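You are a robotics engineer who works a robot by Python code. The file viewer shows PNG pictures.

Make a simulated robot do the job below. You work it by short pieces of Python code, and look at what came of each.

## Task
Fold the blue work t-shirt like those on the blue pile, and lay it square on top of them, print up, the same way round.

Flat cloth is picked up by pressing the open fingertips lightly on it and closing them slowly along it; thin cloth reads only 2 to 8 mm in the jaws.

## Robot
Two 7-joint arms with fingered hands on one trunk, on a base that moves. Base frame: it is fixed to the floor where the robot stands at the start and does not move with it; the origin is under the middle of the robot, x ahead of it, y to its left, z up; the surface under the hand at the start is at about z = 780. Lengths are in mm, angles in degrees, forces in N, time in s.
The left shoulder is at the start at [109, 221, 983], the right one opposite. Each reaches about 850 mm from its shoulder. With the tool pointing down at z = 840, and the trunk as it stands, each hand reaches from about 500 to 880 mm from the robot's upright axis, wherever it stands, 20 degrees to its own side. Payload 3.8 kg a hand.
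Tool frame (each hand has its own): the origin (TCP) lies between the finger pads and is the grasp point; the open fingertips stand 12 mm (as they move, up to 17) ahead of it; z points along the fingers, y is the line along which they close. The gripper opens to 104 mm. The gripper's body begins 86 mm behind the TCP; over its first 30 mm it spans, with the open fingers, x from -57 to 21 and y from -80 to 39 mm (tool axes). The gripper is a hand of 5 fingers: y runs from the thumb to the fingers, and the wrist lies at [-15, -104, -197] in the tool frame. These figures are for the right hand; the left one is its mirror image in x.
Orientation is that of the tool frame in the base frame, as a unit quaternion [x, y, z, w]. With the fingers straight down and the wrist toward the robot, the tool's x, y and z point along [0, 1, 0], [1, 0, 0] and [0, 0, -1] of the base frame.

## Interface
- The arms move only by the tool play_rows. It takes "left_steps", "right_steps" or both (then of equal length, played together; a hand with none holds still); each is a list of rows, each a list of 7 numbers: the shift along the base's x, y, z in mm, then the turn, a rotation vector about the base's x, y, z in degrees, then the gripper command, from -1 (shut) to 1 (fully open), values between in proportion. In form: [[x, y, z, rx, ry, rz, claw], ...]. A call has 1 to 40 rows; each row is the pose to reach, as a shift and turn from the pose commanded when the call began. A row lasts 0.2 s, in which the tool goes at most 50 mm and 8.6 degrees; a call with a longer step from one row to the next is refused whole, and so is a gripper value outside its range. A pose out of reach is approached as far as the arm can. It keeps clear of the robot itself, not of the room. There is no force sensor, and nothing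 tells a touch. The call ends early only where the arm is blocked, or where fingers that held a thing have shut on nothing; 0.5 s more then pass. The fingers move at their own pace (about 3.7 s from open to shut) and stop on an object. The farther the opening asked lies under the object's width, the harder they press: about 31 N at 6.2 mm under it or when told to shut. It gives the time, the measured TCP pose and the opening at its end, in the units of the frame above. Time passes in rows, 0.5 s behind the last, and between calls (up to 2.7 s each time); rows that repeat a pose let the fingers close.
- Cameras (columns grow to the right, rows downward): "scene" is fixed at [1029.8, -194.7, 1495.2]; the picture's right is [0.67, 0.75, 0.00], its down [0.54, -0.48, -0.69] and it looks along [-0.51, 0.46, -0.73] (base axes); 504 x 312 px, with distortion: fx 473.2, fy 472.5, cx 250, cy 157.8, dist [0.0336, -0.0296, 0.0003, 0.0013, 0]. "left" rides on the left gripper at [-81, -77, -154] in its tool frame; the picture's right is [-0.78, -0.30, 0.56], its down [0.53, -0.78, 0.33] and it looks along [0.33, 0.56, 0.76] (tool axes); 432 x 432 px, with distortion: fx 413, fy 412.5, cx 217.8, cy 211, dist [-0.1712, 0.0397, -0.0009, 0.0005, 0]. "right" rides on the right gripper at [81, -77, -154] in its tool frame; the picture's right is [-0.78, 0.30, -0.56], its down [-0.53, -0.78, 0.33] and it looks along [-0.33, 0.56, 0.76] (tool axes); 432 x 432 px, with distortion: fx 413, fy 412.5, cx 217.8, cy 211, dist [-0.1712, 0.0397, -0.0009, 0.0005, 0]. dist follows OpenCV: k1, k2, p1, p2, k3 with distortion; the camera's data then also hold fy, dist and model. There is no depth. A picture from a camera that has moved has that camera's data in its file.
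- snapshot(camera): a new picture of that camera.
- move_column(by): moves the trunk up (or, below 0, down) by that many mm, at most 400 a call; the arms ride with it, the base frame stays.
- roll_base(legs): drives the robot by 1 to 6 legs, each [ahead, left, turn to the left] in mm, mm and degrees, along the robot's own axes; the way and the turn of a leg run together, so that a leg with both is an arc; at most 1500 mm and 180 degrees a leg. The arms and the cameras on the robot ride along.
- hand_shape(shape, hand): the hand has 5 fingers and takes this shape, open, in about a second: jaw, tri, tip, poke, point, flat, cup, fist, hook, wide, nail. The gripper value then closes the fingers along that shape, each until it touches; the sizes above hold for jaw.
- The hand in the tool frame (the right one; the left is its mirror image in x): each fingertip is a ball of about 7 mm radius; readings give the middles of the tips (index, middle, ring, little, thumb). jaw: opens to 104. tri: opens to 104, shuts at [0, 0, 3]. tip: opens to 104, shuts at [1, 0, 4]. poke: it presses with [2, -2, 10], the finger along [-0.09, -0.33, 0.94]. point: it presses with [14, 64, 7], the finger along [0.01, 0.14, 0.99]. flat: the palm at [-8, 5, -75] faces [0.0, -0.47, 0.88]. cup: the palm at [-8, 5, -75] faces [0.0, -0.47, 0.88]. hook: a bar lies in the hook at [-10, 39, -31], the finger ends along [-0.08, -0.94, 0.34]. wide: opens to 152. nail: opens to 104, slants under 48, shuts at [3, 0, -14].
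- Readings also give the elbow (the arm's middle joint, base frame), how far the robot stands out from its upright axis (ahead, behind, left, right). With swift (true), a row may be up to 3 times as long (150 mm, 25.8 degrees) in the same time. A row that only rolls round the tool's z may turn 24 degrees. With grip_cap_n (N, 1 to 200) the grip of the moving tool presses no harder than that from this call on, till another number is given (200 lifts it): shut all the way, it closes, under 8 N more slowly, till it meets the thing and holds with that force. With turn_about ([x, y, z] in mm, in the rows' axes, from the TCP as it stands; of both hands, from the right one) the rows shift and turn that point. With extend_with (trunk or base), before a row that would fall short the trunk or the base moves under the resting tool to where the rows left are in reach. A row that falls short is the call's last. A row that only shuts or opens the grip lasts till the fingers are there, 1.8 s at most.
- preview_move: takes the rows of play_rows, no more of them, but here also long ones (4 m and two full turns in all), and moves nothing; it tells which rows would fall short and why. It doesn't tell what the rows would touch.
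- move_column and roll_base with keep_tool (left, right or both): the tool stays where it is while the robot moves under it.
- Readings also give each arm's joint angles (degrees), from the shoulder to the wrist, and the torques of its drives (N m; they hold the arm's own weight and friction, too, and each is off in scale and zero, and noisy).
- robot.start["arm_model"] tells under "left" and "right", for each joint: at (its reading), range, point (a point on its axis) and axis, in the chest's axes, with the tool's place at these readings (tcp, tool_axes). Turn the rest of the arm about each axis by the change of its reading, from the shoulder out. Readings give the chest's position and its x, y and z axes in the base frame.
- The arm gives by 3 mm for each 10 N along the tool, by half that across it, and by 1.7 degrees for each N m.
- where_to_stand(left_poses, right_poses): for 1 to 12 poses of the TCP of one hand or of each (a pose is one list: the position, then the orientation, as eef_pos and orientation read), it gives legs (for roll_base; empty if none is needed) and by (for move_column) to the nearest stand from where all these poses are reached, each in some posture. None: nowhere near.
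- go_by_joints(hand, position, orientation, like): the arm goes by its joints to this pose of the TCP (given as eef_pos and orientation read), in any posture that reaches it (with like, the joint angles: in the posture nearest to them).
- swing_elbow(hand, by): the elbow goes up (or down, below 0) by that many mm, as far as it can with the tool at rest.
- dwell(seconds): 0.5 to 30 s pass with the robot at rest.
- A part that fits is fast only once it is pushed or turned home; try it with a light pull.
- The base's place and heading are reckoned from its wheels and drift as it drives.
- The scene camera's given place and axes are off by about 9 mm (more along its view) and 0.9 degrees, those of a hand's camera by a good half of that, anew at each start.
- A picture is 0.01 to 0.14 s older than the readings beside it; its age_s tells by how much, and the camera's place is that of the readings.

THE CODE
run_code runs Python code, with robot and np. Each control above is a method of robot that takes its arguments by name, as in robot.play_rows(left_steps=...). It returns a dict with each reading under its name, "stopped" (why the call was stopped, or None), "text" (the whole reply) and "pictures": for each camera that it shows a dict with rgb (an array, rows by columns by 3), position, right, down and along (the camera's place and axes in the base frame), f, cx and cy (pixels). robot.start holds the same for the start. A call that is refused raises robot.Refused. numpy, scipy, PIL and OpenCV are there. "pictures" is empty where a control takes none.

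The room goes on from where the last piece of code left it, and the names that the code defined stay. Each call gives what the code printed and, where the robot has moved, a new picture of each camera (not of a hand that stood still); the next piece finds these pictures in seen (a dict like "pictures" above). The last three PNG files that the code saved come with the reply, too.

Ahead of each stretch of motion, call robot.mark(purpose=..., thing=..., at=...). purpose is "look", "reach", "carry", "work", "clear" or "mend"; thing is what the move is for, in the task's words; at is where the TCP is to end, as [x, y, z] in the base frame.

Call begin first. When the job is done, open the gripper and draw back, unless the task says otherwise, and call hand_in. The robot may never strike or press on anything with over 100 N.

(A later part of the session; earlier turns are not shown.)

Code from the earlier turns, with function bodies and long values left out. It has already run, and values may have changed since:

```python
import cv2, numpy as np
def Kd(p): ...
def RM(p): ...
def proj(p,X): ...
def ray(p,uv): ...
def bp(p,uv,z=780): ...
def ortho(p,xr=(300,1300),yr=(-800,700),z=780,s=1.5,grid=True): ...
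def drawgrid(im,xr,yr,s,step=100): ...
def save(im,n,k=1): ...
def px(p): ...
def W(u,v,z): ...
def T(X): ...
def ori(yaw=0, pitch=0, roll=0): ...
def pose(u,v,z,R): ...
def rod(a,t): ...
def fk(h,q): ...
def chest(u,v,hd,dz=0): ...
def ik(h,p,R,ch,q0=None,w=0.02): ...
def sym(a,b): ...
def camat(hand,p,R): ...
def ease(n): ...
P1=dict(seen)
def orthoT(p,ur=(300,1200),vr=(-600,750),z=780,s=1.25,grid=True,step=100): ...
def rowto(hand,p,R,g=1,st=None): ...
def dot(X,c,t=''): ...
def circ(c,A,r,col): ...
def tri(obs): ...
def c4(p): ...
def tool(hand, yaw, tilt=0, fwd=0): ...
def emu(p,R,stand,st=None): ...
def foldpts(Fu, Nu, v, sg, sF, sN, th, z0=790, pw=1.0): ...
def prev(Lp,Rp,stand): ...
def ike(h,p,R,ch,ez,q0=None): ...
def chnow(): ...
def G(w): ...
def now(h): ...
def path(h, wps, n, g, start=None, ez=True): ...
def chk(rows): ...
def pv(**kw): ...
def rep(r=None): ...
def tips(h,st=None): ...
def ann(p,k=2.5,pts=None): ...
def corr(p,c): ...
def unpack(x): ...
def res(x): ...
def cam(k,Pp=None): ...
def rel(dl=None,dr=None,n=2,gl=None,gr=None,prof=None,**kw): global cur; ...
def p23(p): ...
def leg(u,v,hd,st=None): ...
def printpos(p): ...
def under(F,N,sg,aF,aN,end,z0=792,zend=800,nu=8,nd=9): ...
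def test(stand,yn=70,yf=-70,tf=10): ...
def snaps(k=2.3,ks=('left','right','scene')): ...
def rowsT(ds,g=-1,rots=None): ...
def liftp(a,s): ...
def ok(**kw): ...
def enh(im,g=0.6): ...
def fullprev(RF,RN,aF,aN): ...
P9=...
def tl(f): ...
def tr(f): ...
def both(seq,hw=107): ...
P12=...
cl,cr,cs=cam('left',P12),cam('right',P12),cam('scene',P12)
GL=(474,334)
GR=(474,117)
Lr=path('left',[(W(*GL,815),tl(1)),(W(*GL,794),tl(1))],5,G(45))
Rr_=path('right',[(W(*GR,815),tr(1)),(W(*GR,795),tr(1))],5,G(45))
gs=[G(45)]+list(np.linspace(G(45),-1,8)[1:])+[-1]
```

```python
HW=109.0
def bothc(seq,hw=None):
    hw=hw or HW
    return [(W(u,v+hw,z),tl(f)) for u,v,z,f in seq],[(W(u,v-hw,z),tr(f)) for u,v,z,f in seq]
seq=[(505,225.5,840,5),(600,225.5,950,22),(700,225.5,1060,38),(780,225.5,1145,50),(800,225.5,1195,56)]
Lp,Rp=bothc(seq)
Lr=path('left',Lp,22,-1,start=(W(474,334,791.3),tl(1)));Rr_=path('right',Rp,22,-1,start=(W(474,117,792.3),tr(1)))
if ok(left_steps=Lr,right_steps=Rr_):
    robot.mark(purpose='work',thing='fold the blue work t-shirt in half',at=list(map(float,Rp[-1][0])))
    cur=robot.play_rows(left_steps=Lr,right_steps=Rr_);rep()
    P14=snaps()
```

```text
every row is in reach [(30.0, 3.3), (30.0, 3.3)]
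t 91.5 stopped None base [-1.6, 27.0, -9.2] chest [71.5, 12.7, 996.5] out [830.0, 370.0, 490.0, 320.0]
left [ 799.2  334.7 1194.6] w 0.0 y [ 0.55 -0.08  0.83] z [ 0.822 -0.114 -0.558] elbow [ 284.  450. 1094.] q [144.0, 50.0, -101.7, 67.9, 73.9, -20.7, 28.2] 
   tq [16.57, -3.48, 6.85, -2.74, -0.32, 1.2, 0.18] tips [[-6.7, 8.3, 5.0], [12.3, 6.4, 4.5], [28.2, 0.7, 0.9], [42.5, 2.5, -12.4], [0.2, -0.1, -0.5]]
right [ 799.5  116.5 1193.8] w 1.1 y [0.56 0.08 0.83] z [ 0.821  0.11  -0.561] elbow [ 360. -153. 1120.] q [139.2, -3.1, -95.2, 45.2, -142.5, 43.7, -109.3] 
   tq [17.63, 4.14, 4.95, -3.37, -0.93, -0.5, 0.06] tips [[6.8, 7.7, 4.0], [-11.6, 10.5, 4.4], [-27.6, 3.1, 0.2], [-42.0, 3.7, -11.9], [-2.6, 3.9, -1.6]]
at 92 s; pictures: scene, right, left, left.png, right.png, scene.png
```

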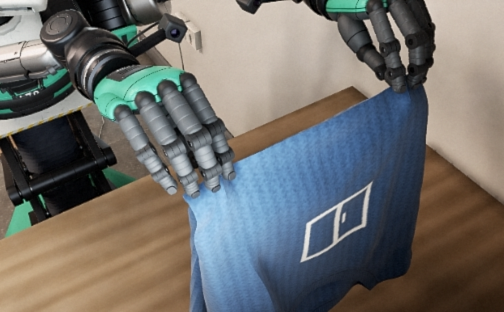

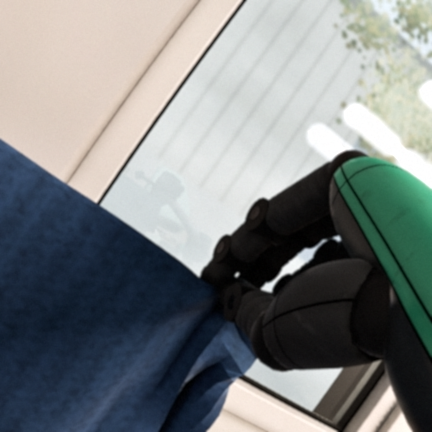

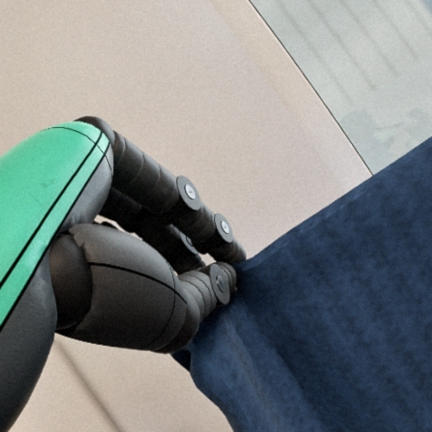

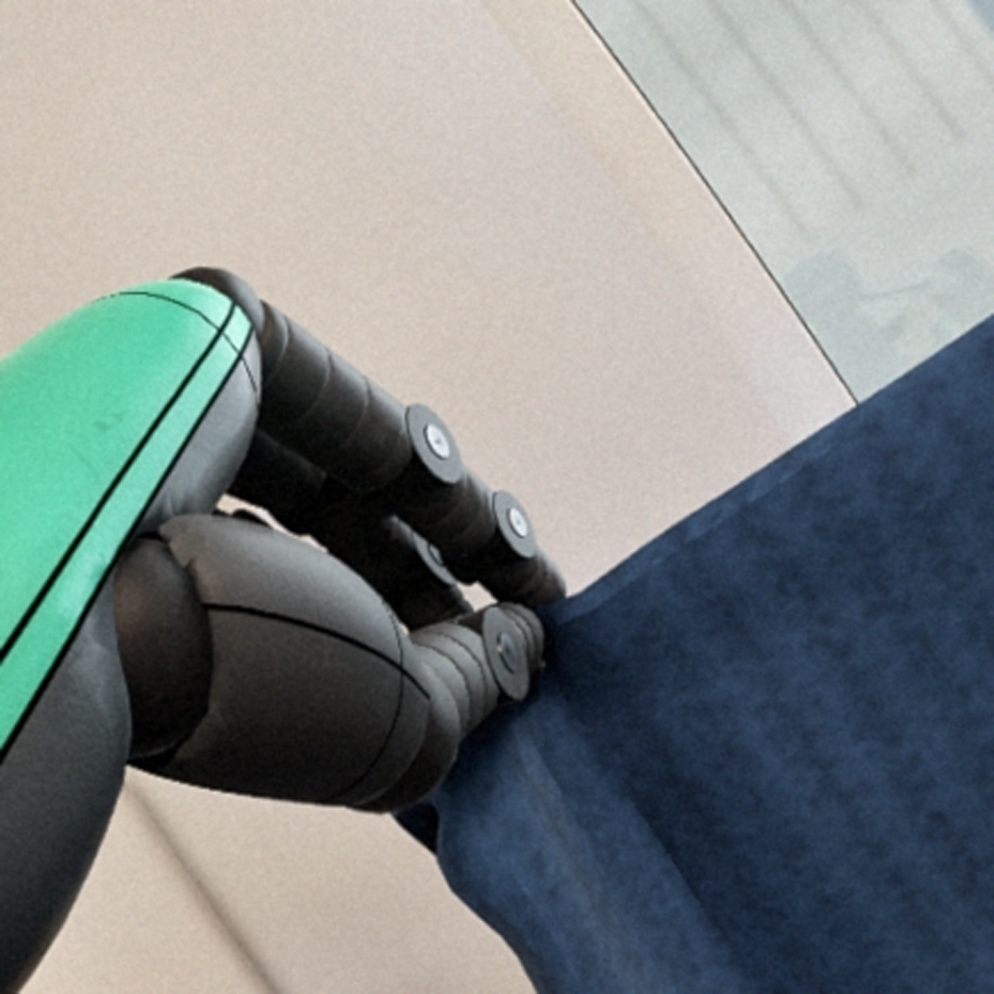

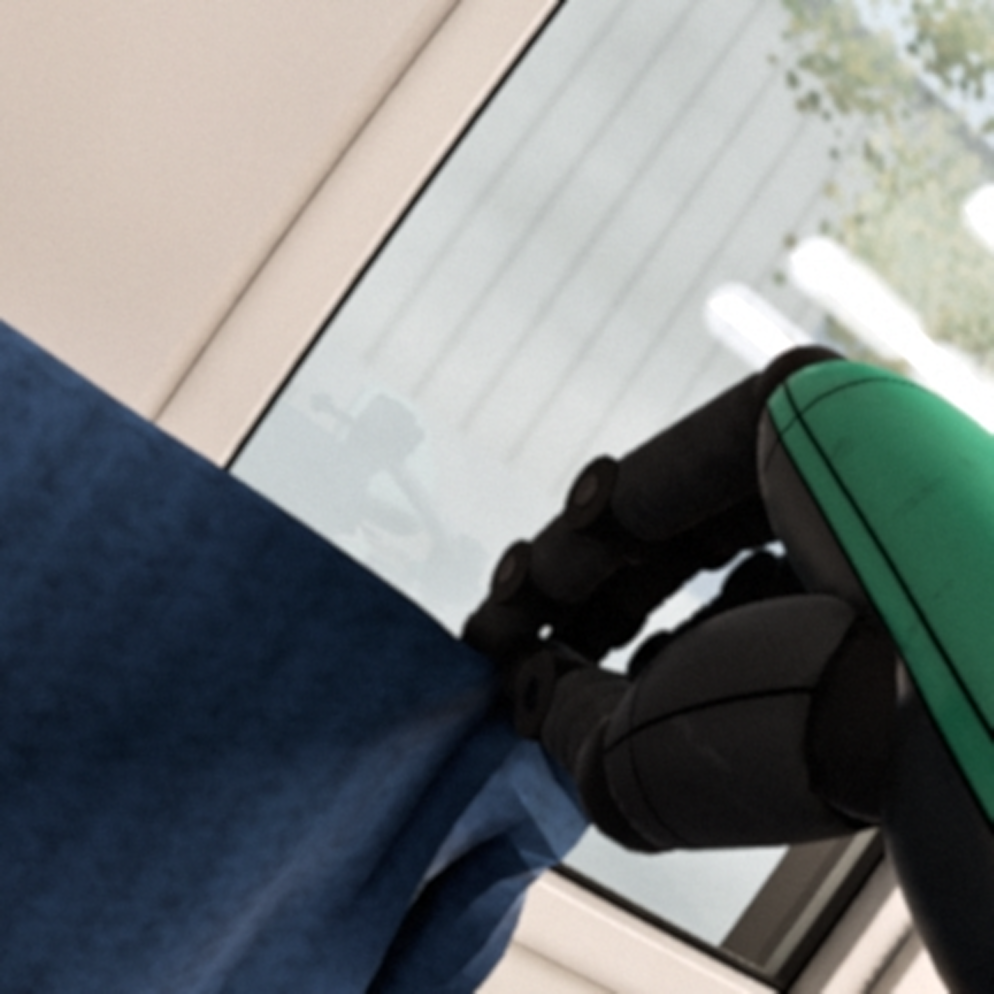

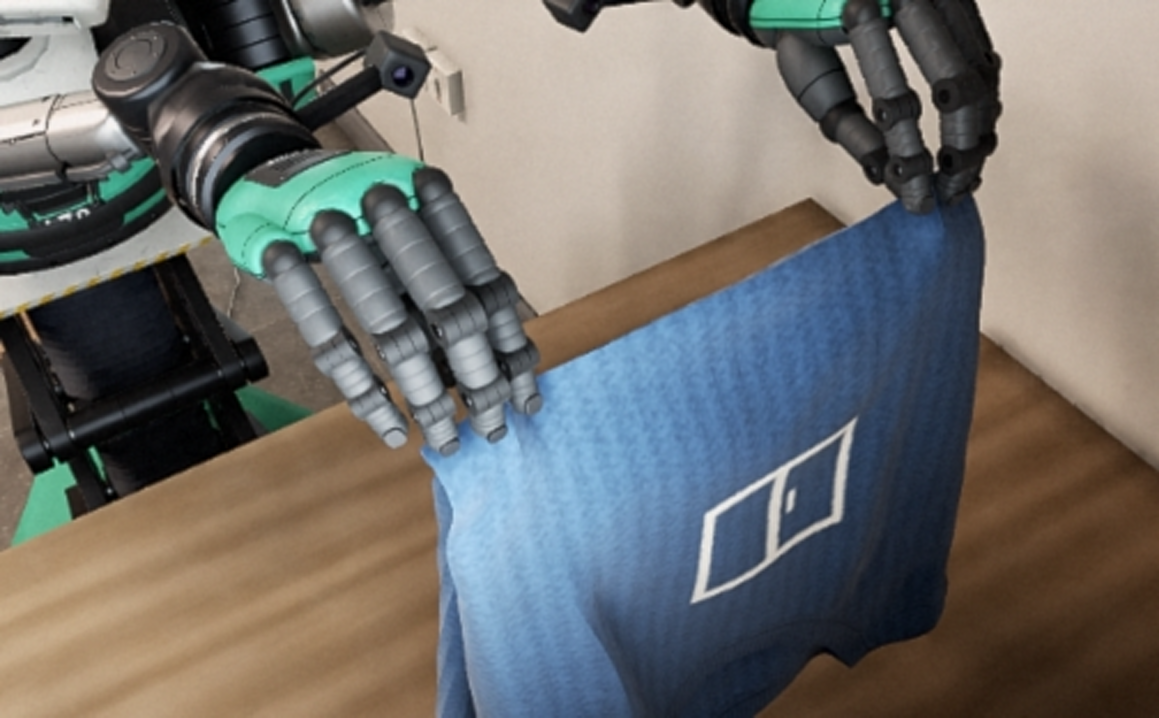

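```python
cs=cam('scene',P14)
def bpu(p,uv,u):
    r=T(ray(p,uv));o=T(p['position']);return o+r*((u-o[0])/r[:,0])[:,None]
for nm,p in dict(collarL=[852,667],shoulderL=[937,628],neck=[822,653],pBL=[857,418],pBR=[706,514],pTL=[840,520],pTR=[692,603],edgeL=[984,250],edgeR=[421,451],edgeR2=[447,545],edgeR3=[468,700],hemR=[438,700]).items():
    print(nm,[bpu(cs,p23([p]),u)[0].round(0).tolist() for u in(790,810,830)])
c1=cam('right',P1)
for z in(822,832):
    print(z,T(bp(c1,c4([[283,160],[430,158],[600,237],[735,262],[865,350],[888,1050],[185,965],[540,1045],[228,560],[882,700]]),z)).round(0).tolist())
save(np.hstack([orthoT(cam('left',P9),(560,1020),(-480,-120),z=830,s=0.7,step=50),orthoT(c1,(560,1020),(-480,-120),z=830,s=0.7,step=50)]),'o.png')
```

```text
collarL [[790.0, 449.0, 604.0], [810.0, 413.0, 672.0], [830.0, 377.0, 741.0]]
shoulderL [[790.0, 573.0, 554.0], [810.0, 527.0, 626.0], [830.0, 482.0, 699.0]]
neck [[790.0, 396.0, 682.0], [810.0, 364.0, 744.0], [830.0, 332.0, 807.0]]
pBL [[790.0, 353.0, 1007.0], [810.0, 324.0, 1045.0], [830.0, 295.0, 1082.0]]
pBR [[790.0, 240.0, 996.0], [810.0, 220.0, 1034.0], [830.0, 200.0, 1073.0]]
pTL [[790.0, 366.0, 892.0], [810.0, 337.0, 939.0], [830.0, 307.0, 985.0]]
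pTR [[790.0, 239.0, 902.0], [810.0, 219.0, 947.0], [830.0, 199.0, 993.0]]
edgeL [[790.0, 423.0, 1105.0], [810.0, 389.0, 1135.0], [830.0, 355.0, 1166.0]]
edgeR [[790.0, 77.0, 1163.0], [810.0, 70.0, 1188.0], [830.0, 62.0, 1214.0]]
edgeR2 [[790.0, 83.0, 1093.0], [810.0, 75.0, 1124.0], [830.0, 66.0, 1155.0]]
edgeR3 [[790.0, 82.0, 946.0], [810.0, 74.0, 988.0], [830.0, 66.0, 1030.0]]
hemR [[790.0, 65.0, 964.0], [810.0, 58.0, 1005.0], [830.0, 52.0, 1046.0]]
822 [[936.0, -164.0, 822.0], [962.0, -224.0, 822.0], [953.0, -303.0, 822.0], [966.0, -371.0, 822.0], [944.0, -442.0, 822.0], [617.0, -441.0, 822.0], [618.0, -169.0, 822.0], [606.0, -293.0, 822.0], [761.0, -167.0, 822.0], [766.0, -444.0, 822.0]]
832 [[928.0, -162.0, 832.0], [954.0, -221.0, 832.0], [944.0, -298.0, 832.0], [957.0, -365.0, 832.0], [935.0, -435.0, 832.0], [614.0, -434.0, 832.0], [616.0, -167.0, 832.0], [604.0, -288.0, 832.0], [756.0, -165.0, 832.0], [761.0, -437.0, 832.0]]
at 92 s; pictures: o.png
```

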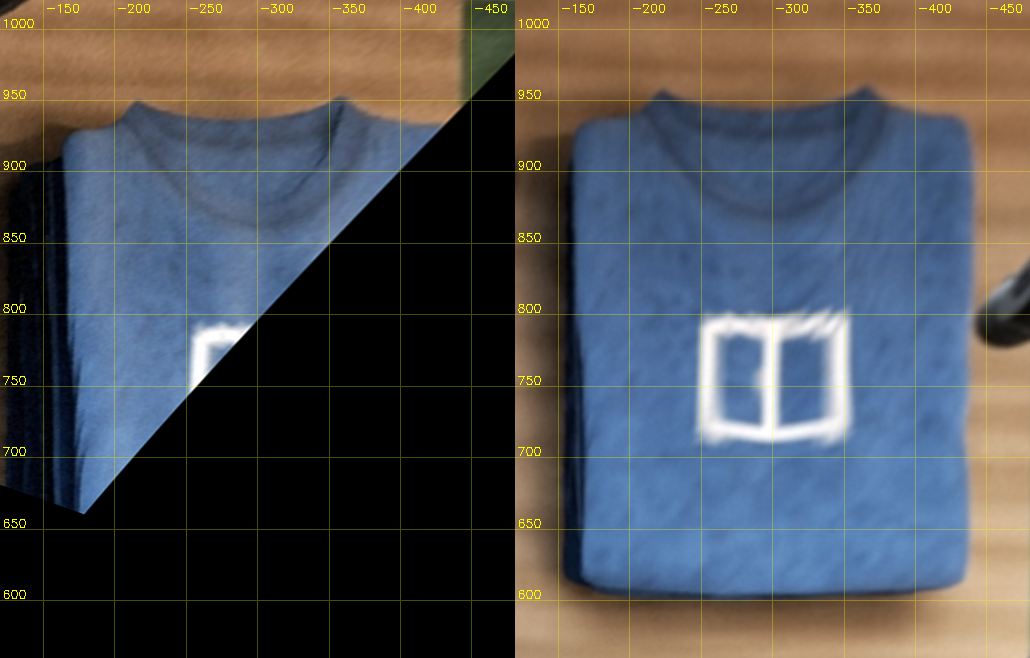

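```python
S3=(104,-245,0)
robot.mark(purpose='carry',thing='folded blue work t-shirt onto the blue pile',at=list(map(float,W(604,-302-HW,868))))
l=leg(*S3);print(l)
cur=robot.roll_base(legs=[l]);rep();print(T(np.r_[cur['robot x, y, heading'][:2],0]).round(0))
P15=snaps();C15=dict(cur)
```

```text
[109.46844624113315, -271.5780102504726, -0.10000000000000142]
t 94.7 stopped None base [63.4, -259.2, -9.2] chest [135.8, -275.0, 996.4] out [830.0, 340.0, 490.0, 350.0]
left [ 908.5   62.8 1194.5] w 0.0 y [ 0.55 -0.08  0.83] z [ 0.821 -0.113 -0.559] elbow [ 392.  178. 1093.] q [144.0, 50.1, -101.7, 68.0, 74.0, -20.7, 28.2] 
   tq [16.42, -3.85, 6.93, -2.97, -0.46, 1.16, 0.26] tips [[-7.0, 10.6, 5.5], [12.3, 6.4, 4.5], [28.2, 0.7, 0.9], [42.5, 2.5, -12.4], [0.2, -0.1, -0.5]]
right [ 909.5 -155.7 1193.6] w 1.1 y [0.56 0.08 0.83] z [ 0.82   0.112 -0.561] elbow [ 471. -424. 1120.] q [139.2, -3.2, -95.2, 45.0, -142.4, 43.6, -109.4] 
   tq [17.44, 3.49, 4.79, -3.47, -0.83, -0.69, 0.05] tips [[6.8, 7.7, 4.0], [-11.6, 10.5, 4.4], [-27.6, 3.1, 0.2], [-42.0, 3.7, -11.9], [-2.6, 3.9, -1.6]]
[ 104. -246.    0.]
at 96 s; pictures: scene, right, left, left.png, right.png, scene.png
```

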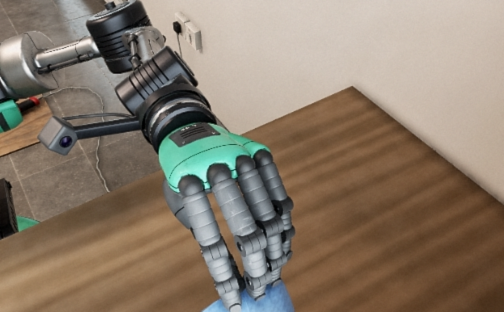

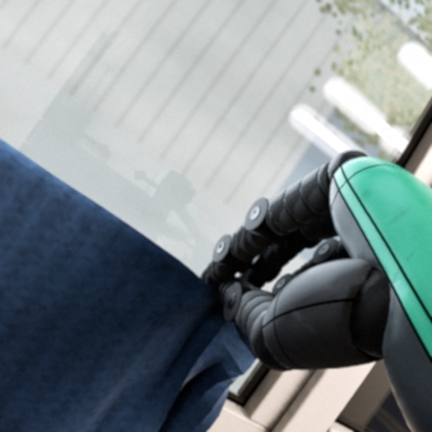

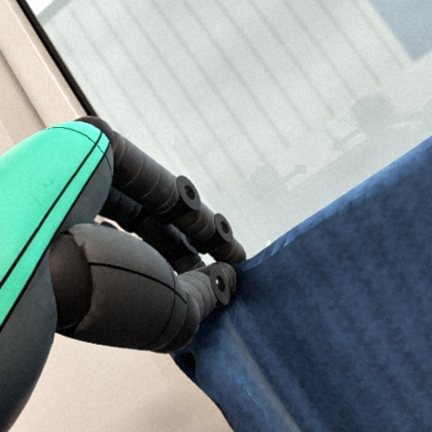

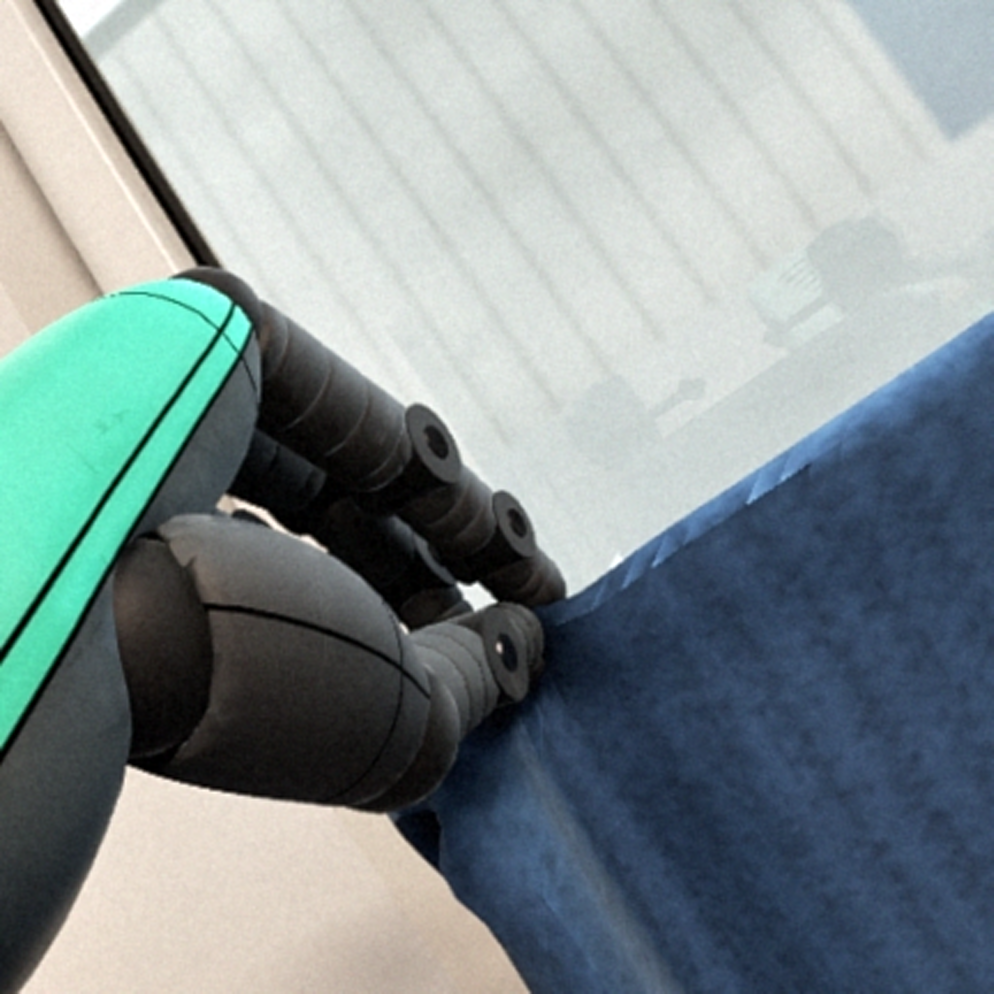

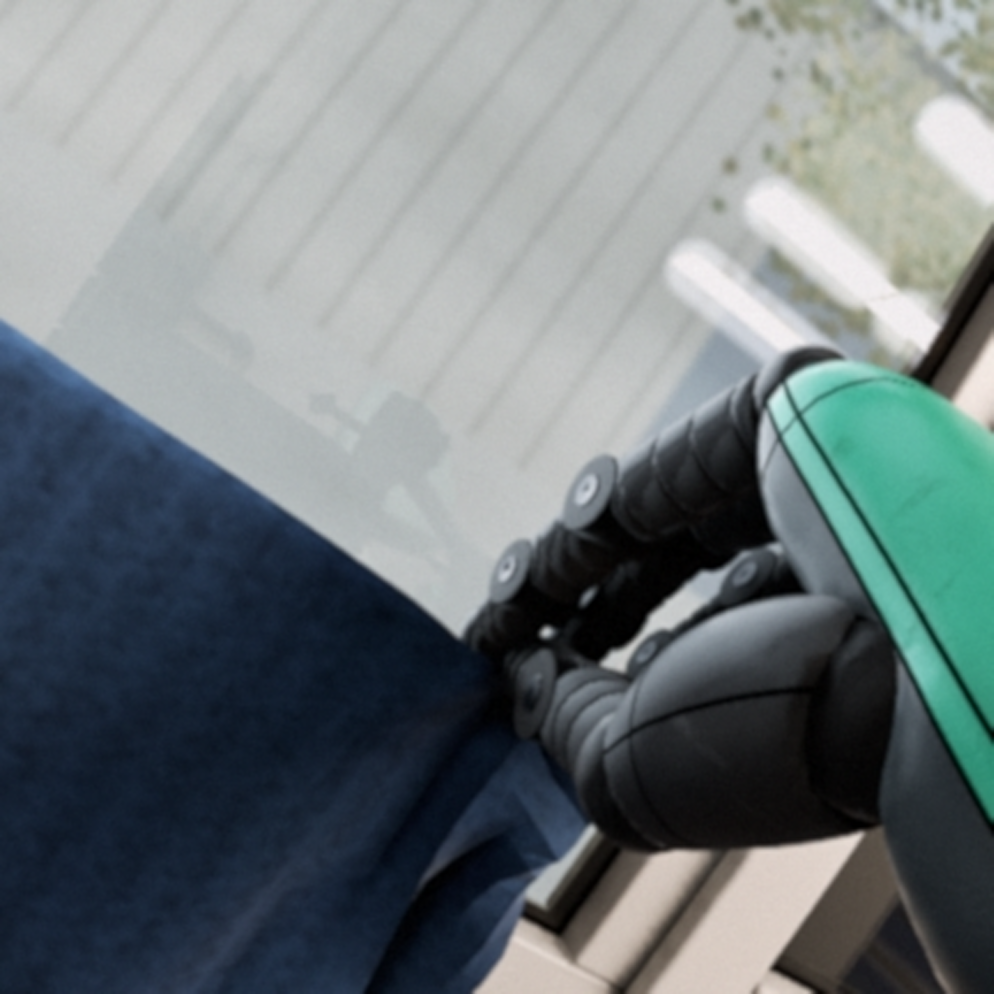

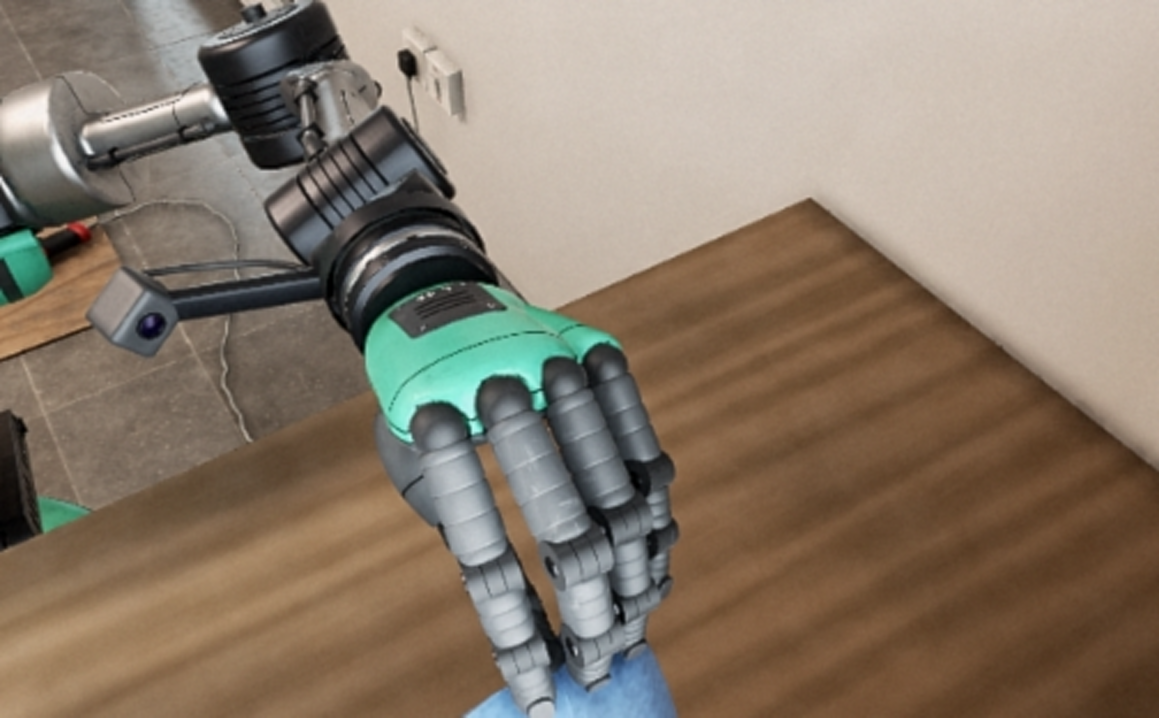

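```python
def off(c,X,p):
    X=np.array(X);return (T(bp(c,p23([p]),X[2])[0])-T(X)).round(1)
c15=cam('scene',P15);c14=cam('scene',P14)
st14=dict(left_eef_pos=W(799.2,334.7,1194.6),right_eef_pos=W(799.5,116.5,1193.8))
print('now lens',off(c15,cam('left',P15)['position'],[151,326]),'mid',off(c15,tips('left')[1],[594,668]),'idx',off(c15,tips('left')[0],[536,702]))
print('before lens R',off(c14,cam('right',P14)['position'],[402,77]))
dl=W(799.2,334.7,1194.6)-np.array(cur['left_eef_pos']);dr=W(799.5,116.5,1193.8)-np.array(cur['right_eef_pos'])
print('before L mid',off(c14,tips('left')[1]+dl,[957,186]),'R mid',off(c14,tips('right')[1]+dr,[492,424]),'R idx',off(c14,tips('right')[0]+dr,[528,396]))
VC=-302
seqA=[(940,-150,1200,58),(990,-265,1195,61),(1004,VC,1170,61),(1004,VC,1118,60)]
seqB=[(945,VC,1106,55),(860,VC,1048,46),(765,VC,970,34),(690,VC,908,23),(640,VC,880,16)]
Lp,Rp=bothc(seqA+seqB)
Lr=path('left',Lp,40,-1);Rr_=path('right',Rp,40,-1)
ok(left_steps=Lr,right_steps=Rr_)
```

```text
now lens [-6.9 -4.   0. ] mid [ 3.5 -2.7  0. ] idx [ 3.9 -4.3  0. ]
before lens R [  5.9 -18.4   0. ]
before L mid [ 5.4 -3.   0. ] R mid [ 11.6 -12.7   0. ] R idx [  9.9 -11.6   0. ]
every row is in reach [(31.0, 2.2), (31.0, 2.2)]
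at 97 s; pictures: scene
```

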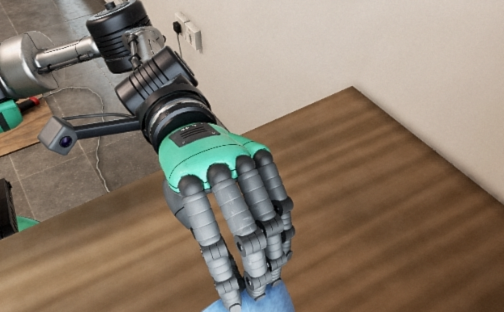

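```python
Lp,Rp=bothc([(940,-150,1202,58),(985,-262,1200,61),(1003,VC,1185,61)])
Lr=path('left',Lp,13,-1);Rr_=path('right',Rp,13,-1)
if ok(left_steps=Lr,right_steps=Rr_):
    cur=robot.play_rows(left_steps=Lr,right_steps=Rr_);rep()
    Lp,Rp=bothc([(1004,VC,1135,60),(992,VC,1115,59)]+seqB)
    Lr=path('left',Lp,25,-1);Rr_=path('right',Rp,25,-1)
    if cur['stopped'] is None and ok(left_steps=Lr,right_steps=Rr_):
        cur=robot.play_rows(left_steps=Lr,right_steps=Rr_);rep()
        P16=snaps(ks=('left','right'));C16=dict(cur)
```

```text
every row is in reach [(26.0, 0.6), (26.0, 0.6)]
t 100.5 stopped None base [63.3, -258.8, -9.2] chest [135.4, -274.1, 996.3] out [920.0, 340.0, 310.0, 360.0]
left [1001.9 -191.4 1184.3] w 0.0 y [ 0.48 -0.06  0.87] z [ 0.866 -0.114 -0.486] elbow [ 488.  -37. 1087.] q [131.9, 3.8, -95.0, 28.5, 38.3, -19.8, 61.3] 
   tq [20.65, 1.74, 3.16, -2.62, -0.59, 0.73, 0.25] tips [[-6.5, 8.9, 4.8], [12.3, 6.4, 4.5], [28.2, 0.7, 0.9], [42.5, 2.5, -12.4], [0.2, -0.1, -0.5]]
right [1002.2 -409.6 1184.9] w 1.1 y [0.48 0.07 0.87] z [ 0.866  0.123 -0.484] elbow [ 478. -537. 1093.] q [134.2, 19.0, -100.5, 38.8, -131.2, 14.0, -125.1] 
   tq [18.87, -0.56, 5.08, -2.59, -0.4, -0.85, 0.07] tips [[6.8, 7.7, 4.0], [-11.6, 10.5, 4.4], [-27.6, 3.1, 0.2], [-42.0, 3.7, -11.9], [-2.6, 3.9, -1.6]]
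every row is in reach [(25.0, 2.5), (25.0, 2.5)]
t 106.8 stopped None base [63.3, -258.7, -9.2] chest [135.1, -274.0, 996.4] out [580.0, 340.0, 470.0, 550.0]
left [ 640.5 -194.2  880.9] w 0.0 y [ 0.95 -0.13  0.28] z [ 0.275 -0.045 -0.96 ] elbow [ 424.  167. 1053.] q [130.0, 47.0, -97.1, 131.9, 51.9, -76.2, 84.1] 
   tq [11.89, -0.74, 6.49, -2.92, -1.0, 0.09, 0.25] tips [[-6.6, 10.1, 4.2], [12.3, 6.4, 4.5], [28.2, 0.7, 0.9], [42.5, 2.5, -12.4], [-0.3, 1.0, -0.8]]
right [ 640.3 -410.9  880.5] w 1.4 y [0.95 0.13 0.27] z [ 0.272  0.036 -0.962] elbow [ 331. -735. 1025.] q [132.7, 70.8, -100.3, 137.6, -125.1, 66.6, -112.0] 
   tq [8.92, -2.52, 7.12, -1.81, -0.79, -0.48, 0.08] tips [[7.2, 8.3, 4.1], [-11.6, 10.9, 4.9], [-27.6, 3.1, 0.2], [-42.0, 3.7, -11.9], [-2.6, 3.9, -1.6]]
at 107 s; pictures: scene, right, left, left.png, right.png
```

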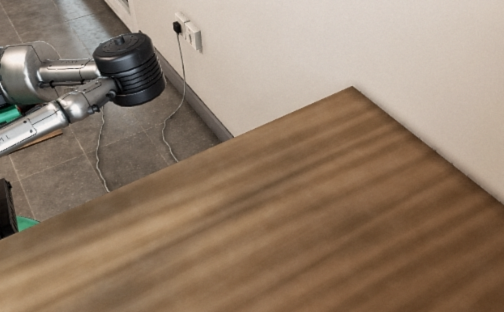

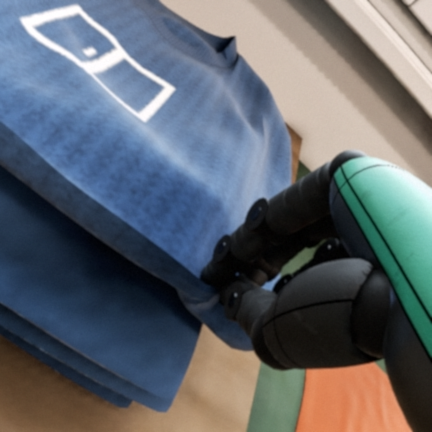

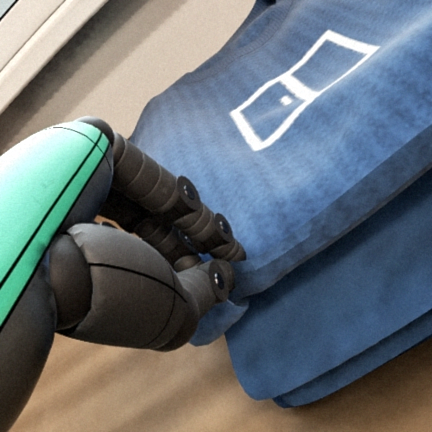

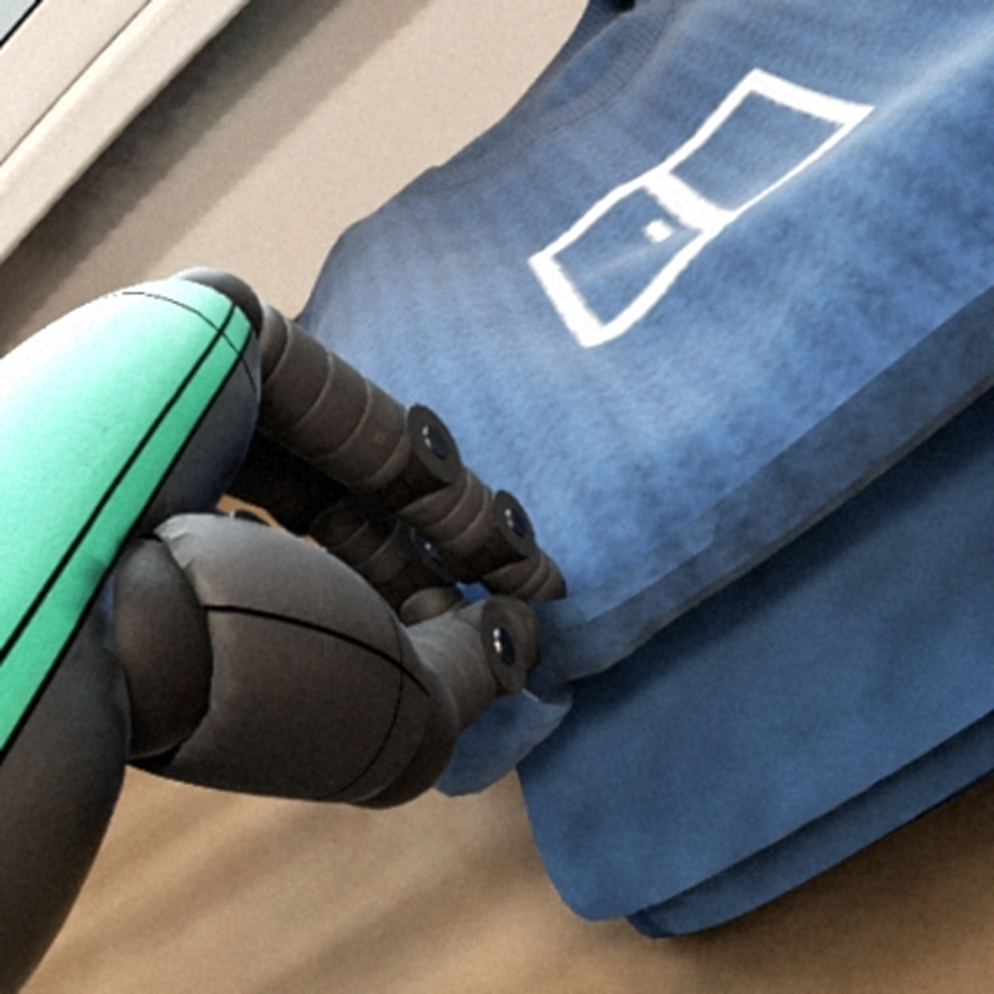

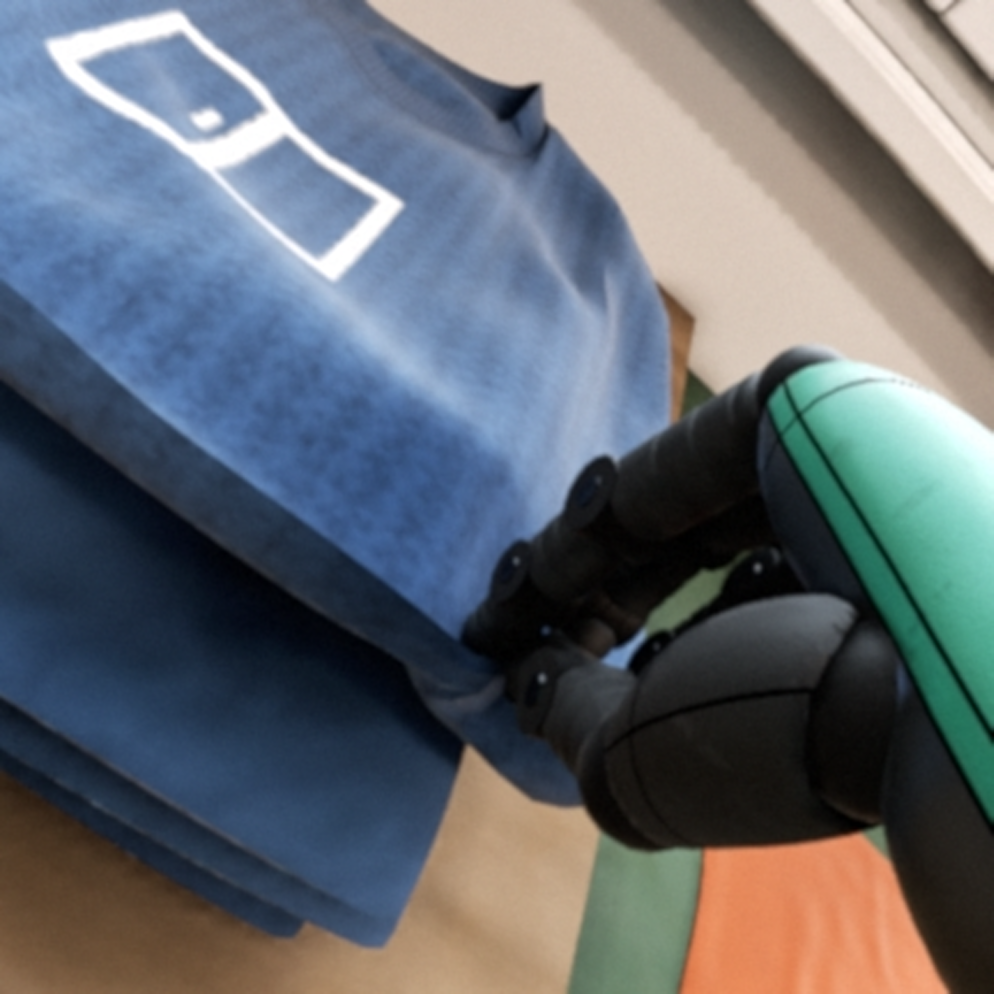

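```python
cl,cr=cam('left',P16),cam('right',P16)
for nm,ob in dict(BL=[[587,348],[45,42]],BR=[[876,107],[333,281]],TL=[[528,262],[178,9]],TR=[[753,68],[404,205]],Tmid=[[652,172],[280,112]],handle=[[657,231],[206,120]]).items():
    X,e=tri([(cl,p23(ob[0])),(cr,p23(ob[1]))]);print(nm,T(X).round(0),e)
for z in(815,825,835):
    print(z,'L pile',T(bp(cl,p23([[518,775],[548,880],[590,920],[750,860],[990,715]]),z)).round(0)[:,:2].tolist(),'R pile',T(bp(cr,p23([[463,750],[410,895],[385,945],[200,810],[0,697]]),z)).round(0)[:,:2].tolist())
print('low corners',T(bp(cl,p23([[655,938]]),785)).round(0),T(bp(cr,p23([[292,937]]),785)).round(0))
for z in(850,865):
    print(z,'L shirt',T(bp(cl,p23([[445,793],[302,315],[345,232],[435,167]]),z)).round(0)[:,:2].tolist(),'R shirt',T(bp(cr,p23([[575,806],[670,420],[668,310],[620,205],[541,84]]),z)).round(0)[:,:2].tolist())
print('table far right corner',T(bp(cr,p23([[694,319]]),780)).round(0),T(bp(cam('right',P1),c4([[940,177]]),780)).round(0),'edge',T(bp(cr,p23([[597,840],[568,990]]),780)).round(0).tolist(),T(bp(cam('right',P1),c4([[975,850],[985,1190]]),780)).round(0).tolist())
```

```text
BL [ 720. -238.  871.] [[-1.4, -1.7], [-1.5, 1.9]]
BR [ 718. -331.  874.] [[-1.2, -1.5], [-1.2, 1.5]]
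TL [ 792. -237.  864.] [[-1.3, -1.6], [-1.4, 1.7]]
TR [ 792. -330.  865.] [[-0.5, -0.6], [-0.5, 0.6]]
Tmid [ 780. -284.  867.] [[-1.2, -1.5], [-1.3, 1.6]]
handle [ 757. -273.  862.] [[-0.7, -0.9], [-0.7, 0.9]]
815 L pile [[663.0, -154.0], [631.0, -153.0], [616.0, -160.0], [608.0, -201.0], [605.0, -260.0]] R pile [[673.0, -437.0], [627.0, -437.0], [612.0, -435.0], [615.0, -382.0], [610.0, -333.0]]
825 L pile [[656.0, -159.0], [625.0, -158.0], [611.0, -165.0], [603.0, -204.0], [600.0, -260.0]] R pile [[665.0, -432.0], [621.0, -432.0], [607.0, -430.0], [610.0, -380.0], [605.0, -334.0]]
835 L pile [[648.0, -164.0], [619.0, -164.0], [605.0, -170.0], [598.0, -207.0], [595.0, -260.0]] R pile [[657.0, -427.0], [615.0, -427.0], [602.0, -425.0], [605.0, -378.0], [601.0, -334.0]]
low corners [[ 618. -161.  785.]] [[ 615. -424.  785.]]
850 L shirt [[644.0, -152.0], [926.0, -134.0], [971.0, -168.0], [953.0, -224.0]] R shirt [[650.0, -453.0], [835.0, -459.0], [917.0, -447.0], [976.0, -405.0], [1033.0, -336.0]]
865 L shirt [[631.0, -162.0], [886.0, -145.0], [927.0, -176.0], [911.0, -227.0]] R shirt [[638.0, -443.0], [805.0, -448.0], [879.0, -437.0], [932.0, -399.0], [984.0, -336.0]]
table far right corner [[1114. -516.  780.]] [[1117. -530.  780.]] edge [[703.0, -515.0, 780.0], [648.0, -516.0, 780.0]] [[723.0, -525.0, 780.0], [569.0, -521.0, 780.0]]
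at 107 s; pictures: none, as the robot has not moved
```

```python
print('fold edge',T(bp(cl,p23([[750,562],[990,395]]),864)).round(0).tolist(),T(bp(cr,p23([[200,535],[0,385]]),864)).round(0).tolist())
Lp,Rp=bothc([(626,-299,871,12)],108)
Lr=path('left',Lp,3,-1);Rr_=path('right',Rp,3,-1)
if ok(left_steps=Lr,right_steps=Rr_):
    cur=robot.play_rows(left_steps=Lr,right_steps=Rr_);rep()
    P17=snaps(ks=('left','right'))
```

```text
fold edge [[634.0, -241.0, 864.0], [631.0, -295.0, 864.0]] [[637.0, -345.0, 864.0], [635.0, -298.0, 864.0]]
every row is in reach [(7.0, 1.7), (7.0, 1.6)]
t 107.8 stopped None base [63.3, -258.8, -9.2] chest [135.0, -274.0, 996.4] out [570.0, 340.0, 470.0, 550.0]
left [ 626.4 -190.7  871.2] w 0.0 y [ 0.97 -0.14  0.21] z [ 0.21  -0.028 -0.977] elbow [ 423.  168. 1052.] q [129.8, 47.2, -96.6, 132.4, 55.9, -77.4, 82.9] 
   tq [11.95, -0.36, 6.29, -3.03, -0.73, 0.17, 0.16] tips [[-6.4, 10.4, 6.7], [12.3, 6.4, 4.5], [28.2, 0.7, 0.9], [42.5, 2.5, -12.4], [-0.5, 2.3, -0.7]]
right [ 625.7 -406.8  871.1] w 1.4 y [0.97 0.14 0.21] z [ 0.211  0.032 -0.977] elbow [ 334. -734. 1026.] q [132.6, 70.2, -100.0, 138.4, -121.6, 68.6, -112.2] 
   tq [9.18, -2.89, 6.8, -2.28, -0.67, -0.46, 0.1] tips [[7.2, 8.3, 4.1], [-11.6, 10.9, 4.9], [-27.6, 3.1, 0.2], [-42.0, 3.7, -11.9], [-2.6, 3.9, -1.6]]
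at 108 s; pictures: scene, right, left, left.png, right.png
```

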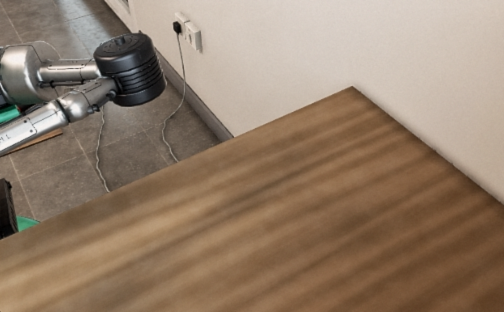

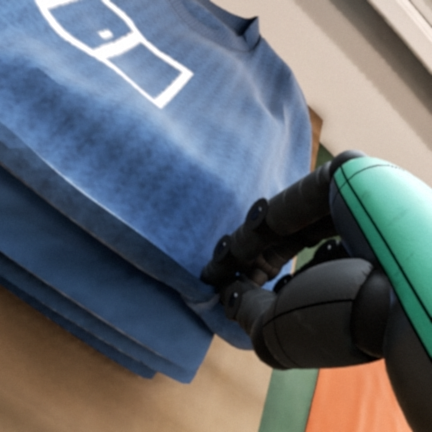

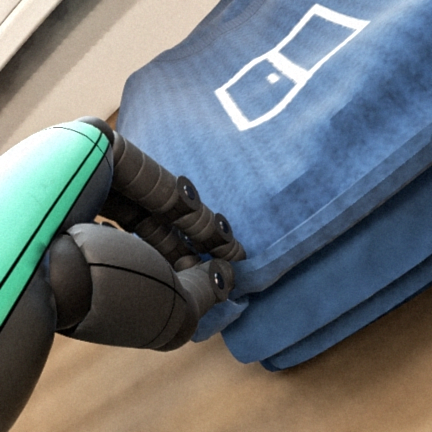

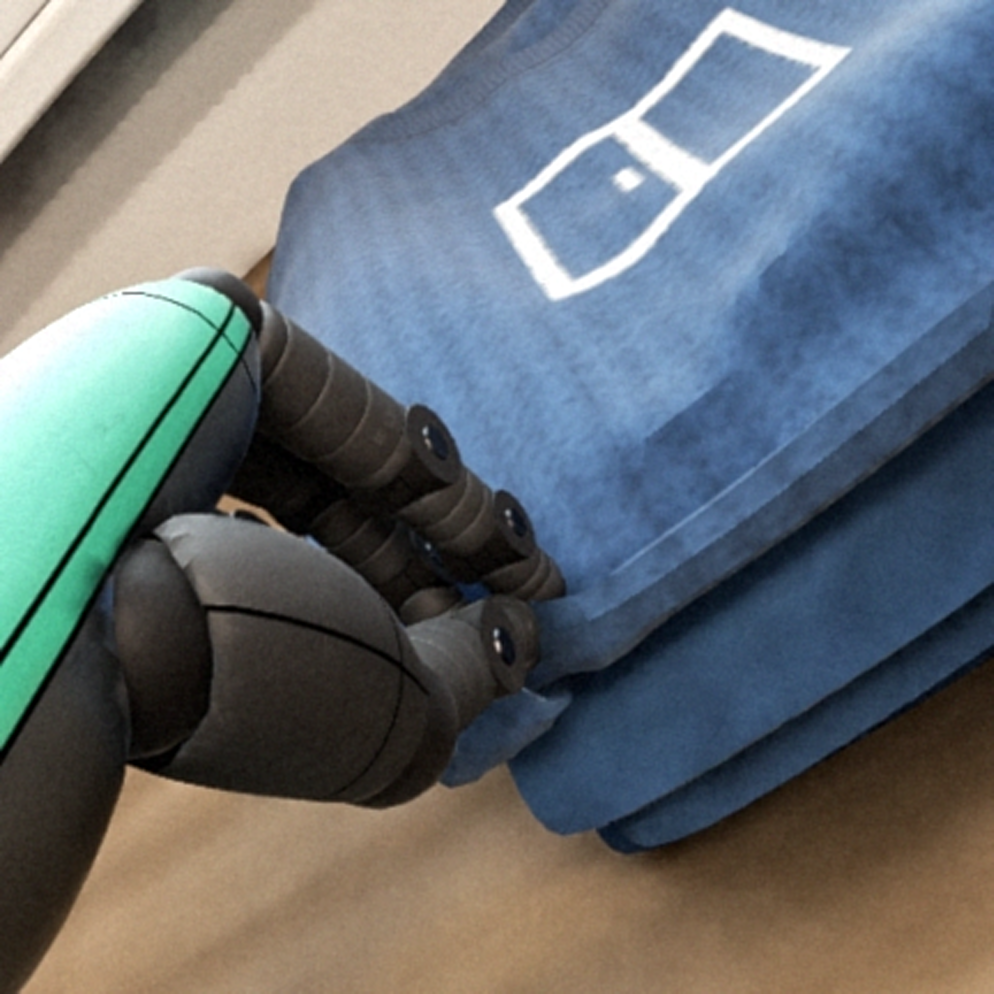

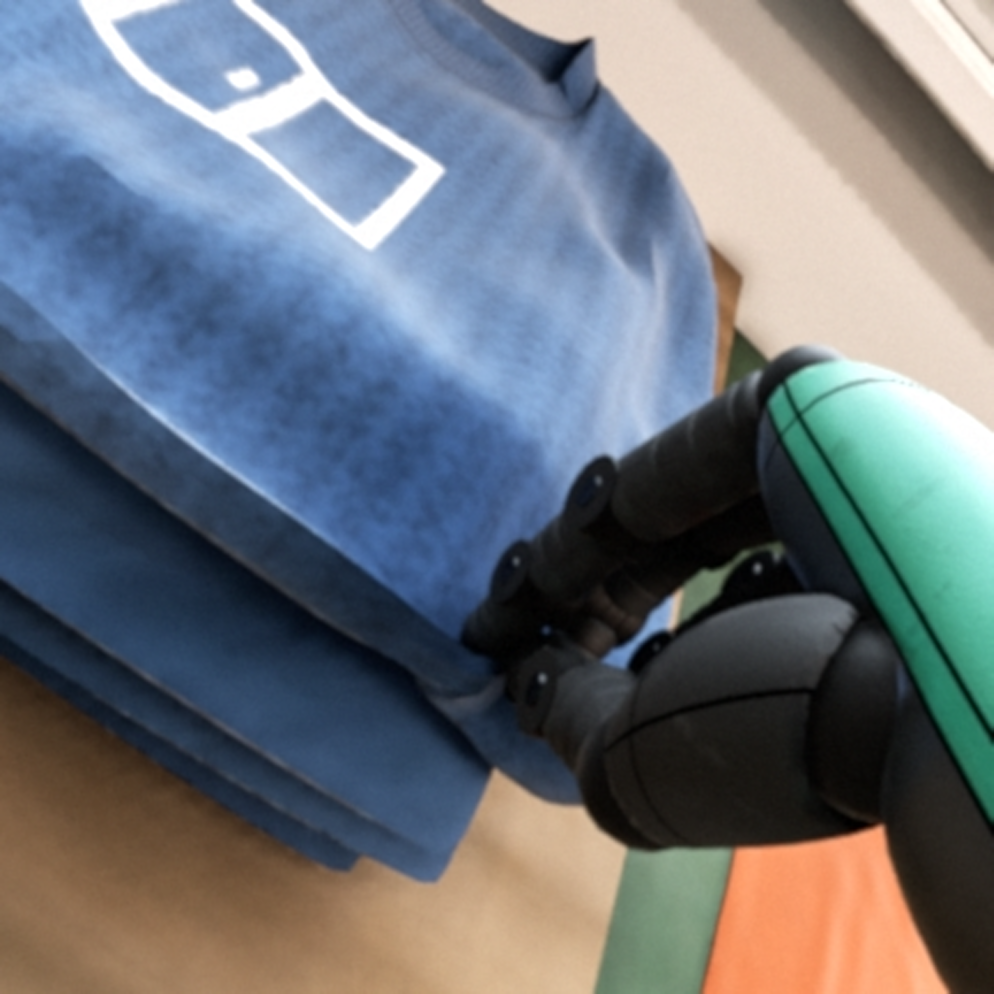

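```python
ds=[[-3,0,-4],[-7,0,-8],[-7,0,-8],[-7,0,-8],[-7,0,-6],[-7,0,-2],[-7,0,6]]
gs=[-1,-1,G(12),G(22),G(32),G(42),G(50)]
robot.mark(purpose='clear',thing='folded blue work t-shirt on the blue pile',at=list(map(float,W(600,-440,1080))))
cur=robot.play_rows(left_steps=rowsT(ds,gs),right_steps=rowsT(ds,gs))
Lr=path('left',[(W(615,-188,930),tool('left',-6,0,10)),(W(600,-150,1080),tool('left',0,0,4))],9,G(70))
Rr_=path('right',[(W(615,-410,930),tool('right',6,0,10)),(W(600,-445,1080),tool('right',0,0,4))],9,G(70))
if ok(left_steps=Lr,right_steps=Rr_):
    cur=robot.play_rows(left_steps=Lr,right_steps=Rr_);rep()
    P18=snaps(ks=('left','right'));C18=dict(cur)
```

```text
every row is in reach [(29.0, 1.6), (29.0, 1.6)]
t 113.8 stopped None base [63.3, -258.7, -9.2] chest [134.8, -273.5, 996.7] out [560.0, 340.0, 470.0, 530.0]
left [ 599.8 -150.5 1079.3] w 70.2 y [ 1.   -0.    0.07] z [ 0.068 -0.    -0.998] elbow [ 395.  151. 1131.] q [148.4, 43.0, -79.9, 109.6, 90.8, -98.1, 66.3] 
   tq [11.31, -1.63, 5.06, -4.62, -0.95, 0.38, 0.26] tips [[-5.8, 42.6, 3.2], [11.0, 42.7, 3.8], [28.0, 42.9, 0.2], [41.6, 39.4, -12.0], [1.0, -42.3, 3.1]]
right [ 599.6 -445.1 1080.8] w 70.6 y [ 1.   -0.    0.07] z [ 0.065 -0.    -0.998] elbow [ 343. -705. 1101.] q [151.9, 59.2, -83.6, 112.8, -86.9, 96.4, -126.2] 
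   tq [10.12, -4.5, 6.4, -3.8, -0.72, -0.57, 0.01] tips [[5.9, 41.4, 3.9], [-10.6, 42.2, 4.4], [-27.6, 41.5, 0.1], [-43.1, 44.5, -12.9], [0.4, -43.5, 3.7]]
at 114 s; pictures: scene, right, left, left.png, right.png
```

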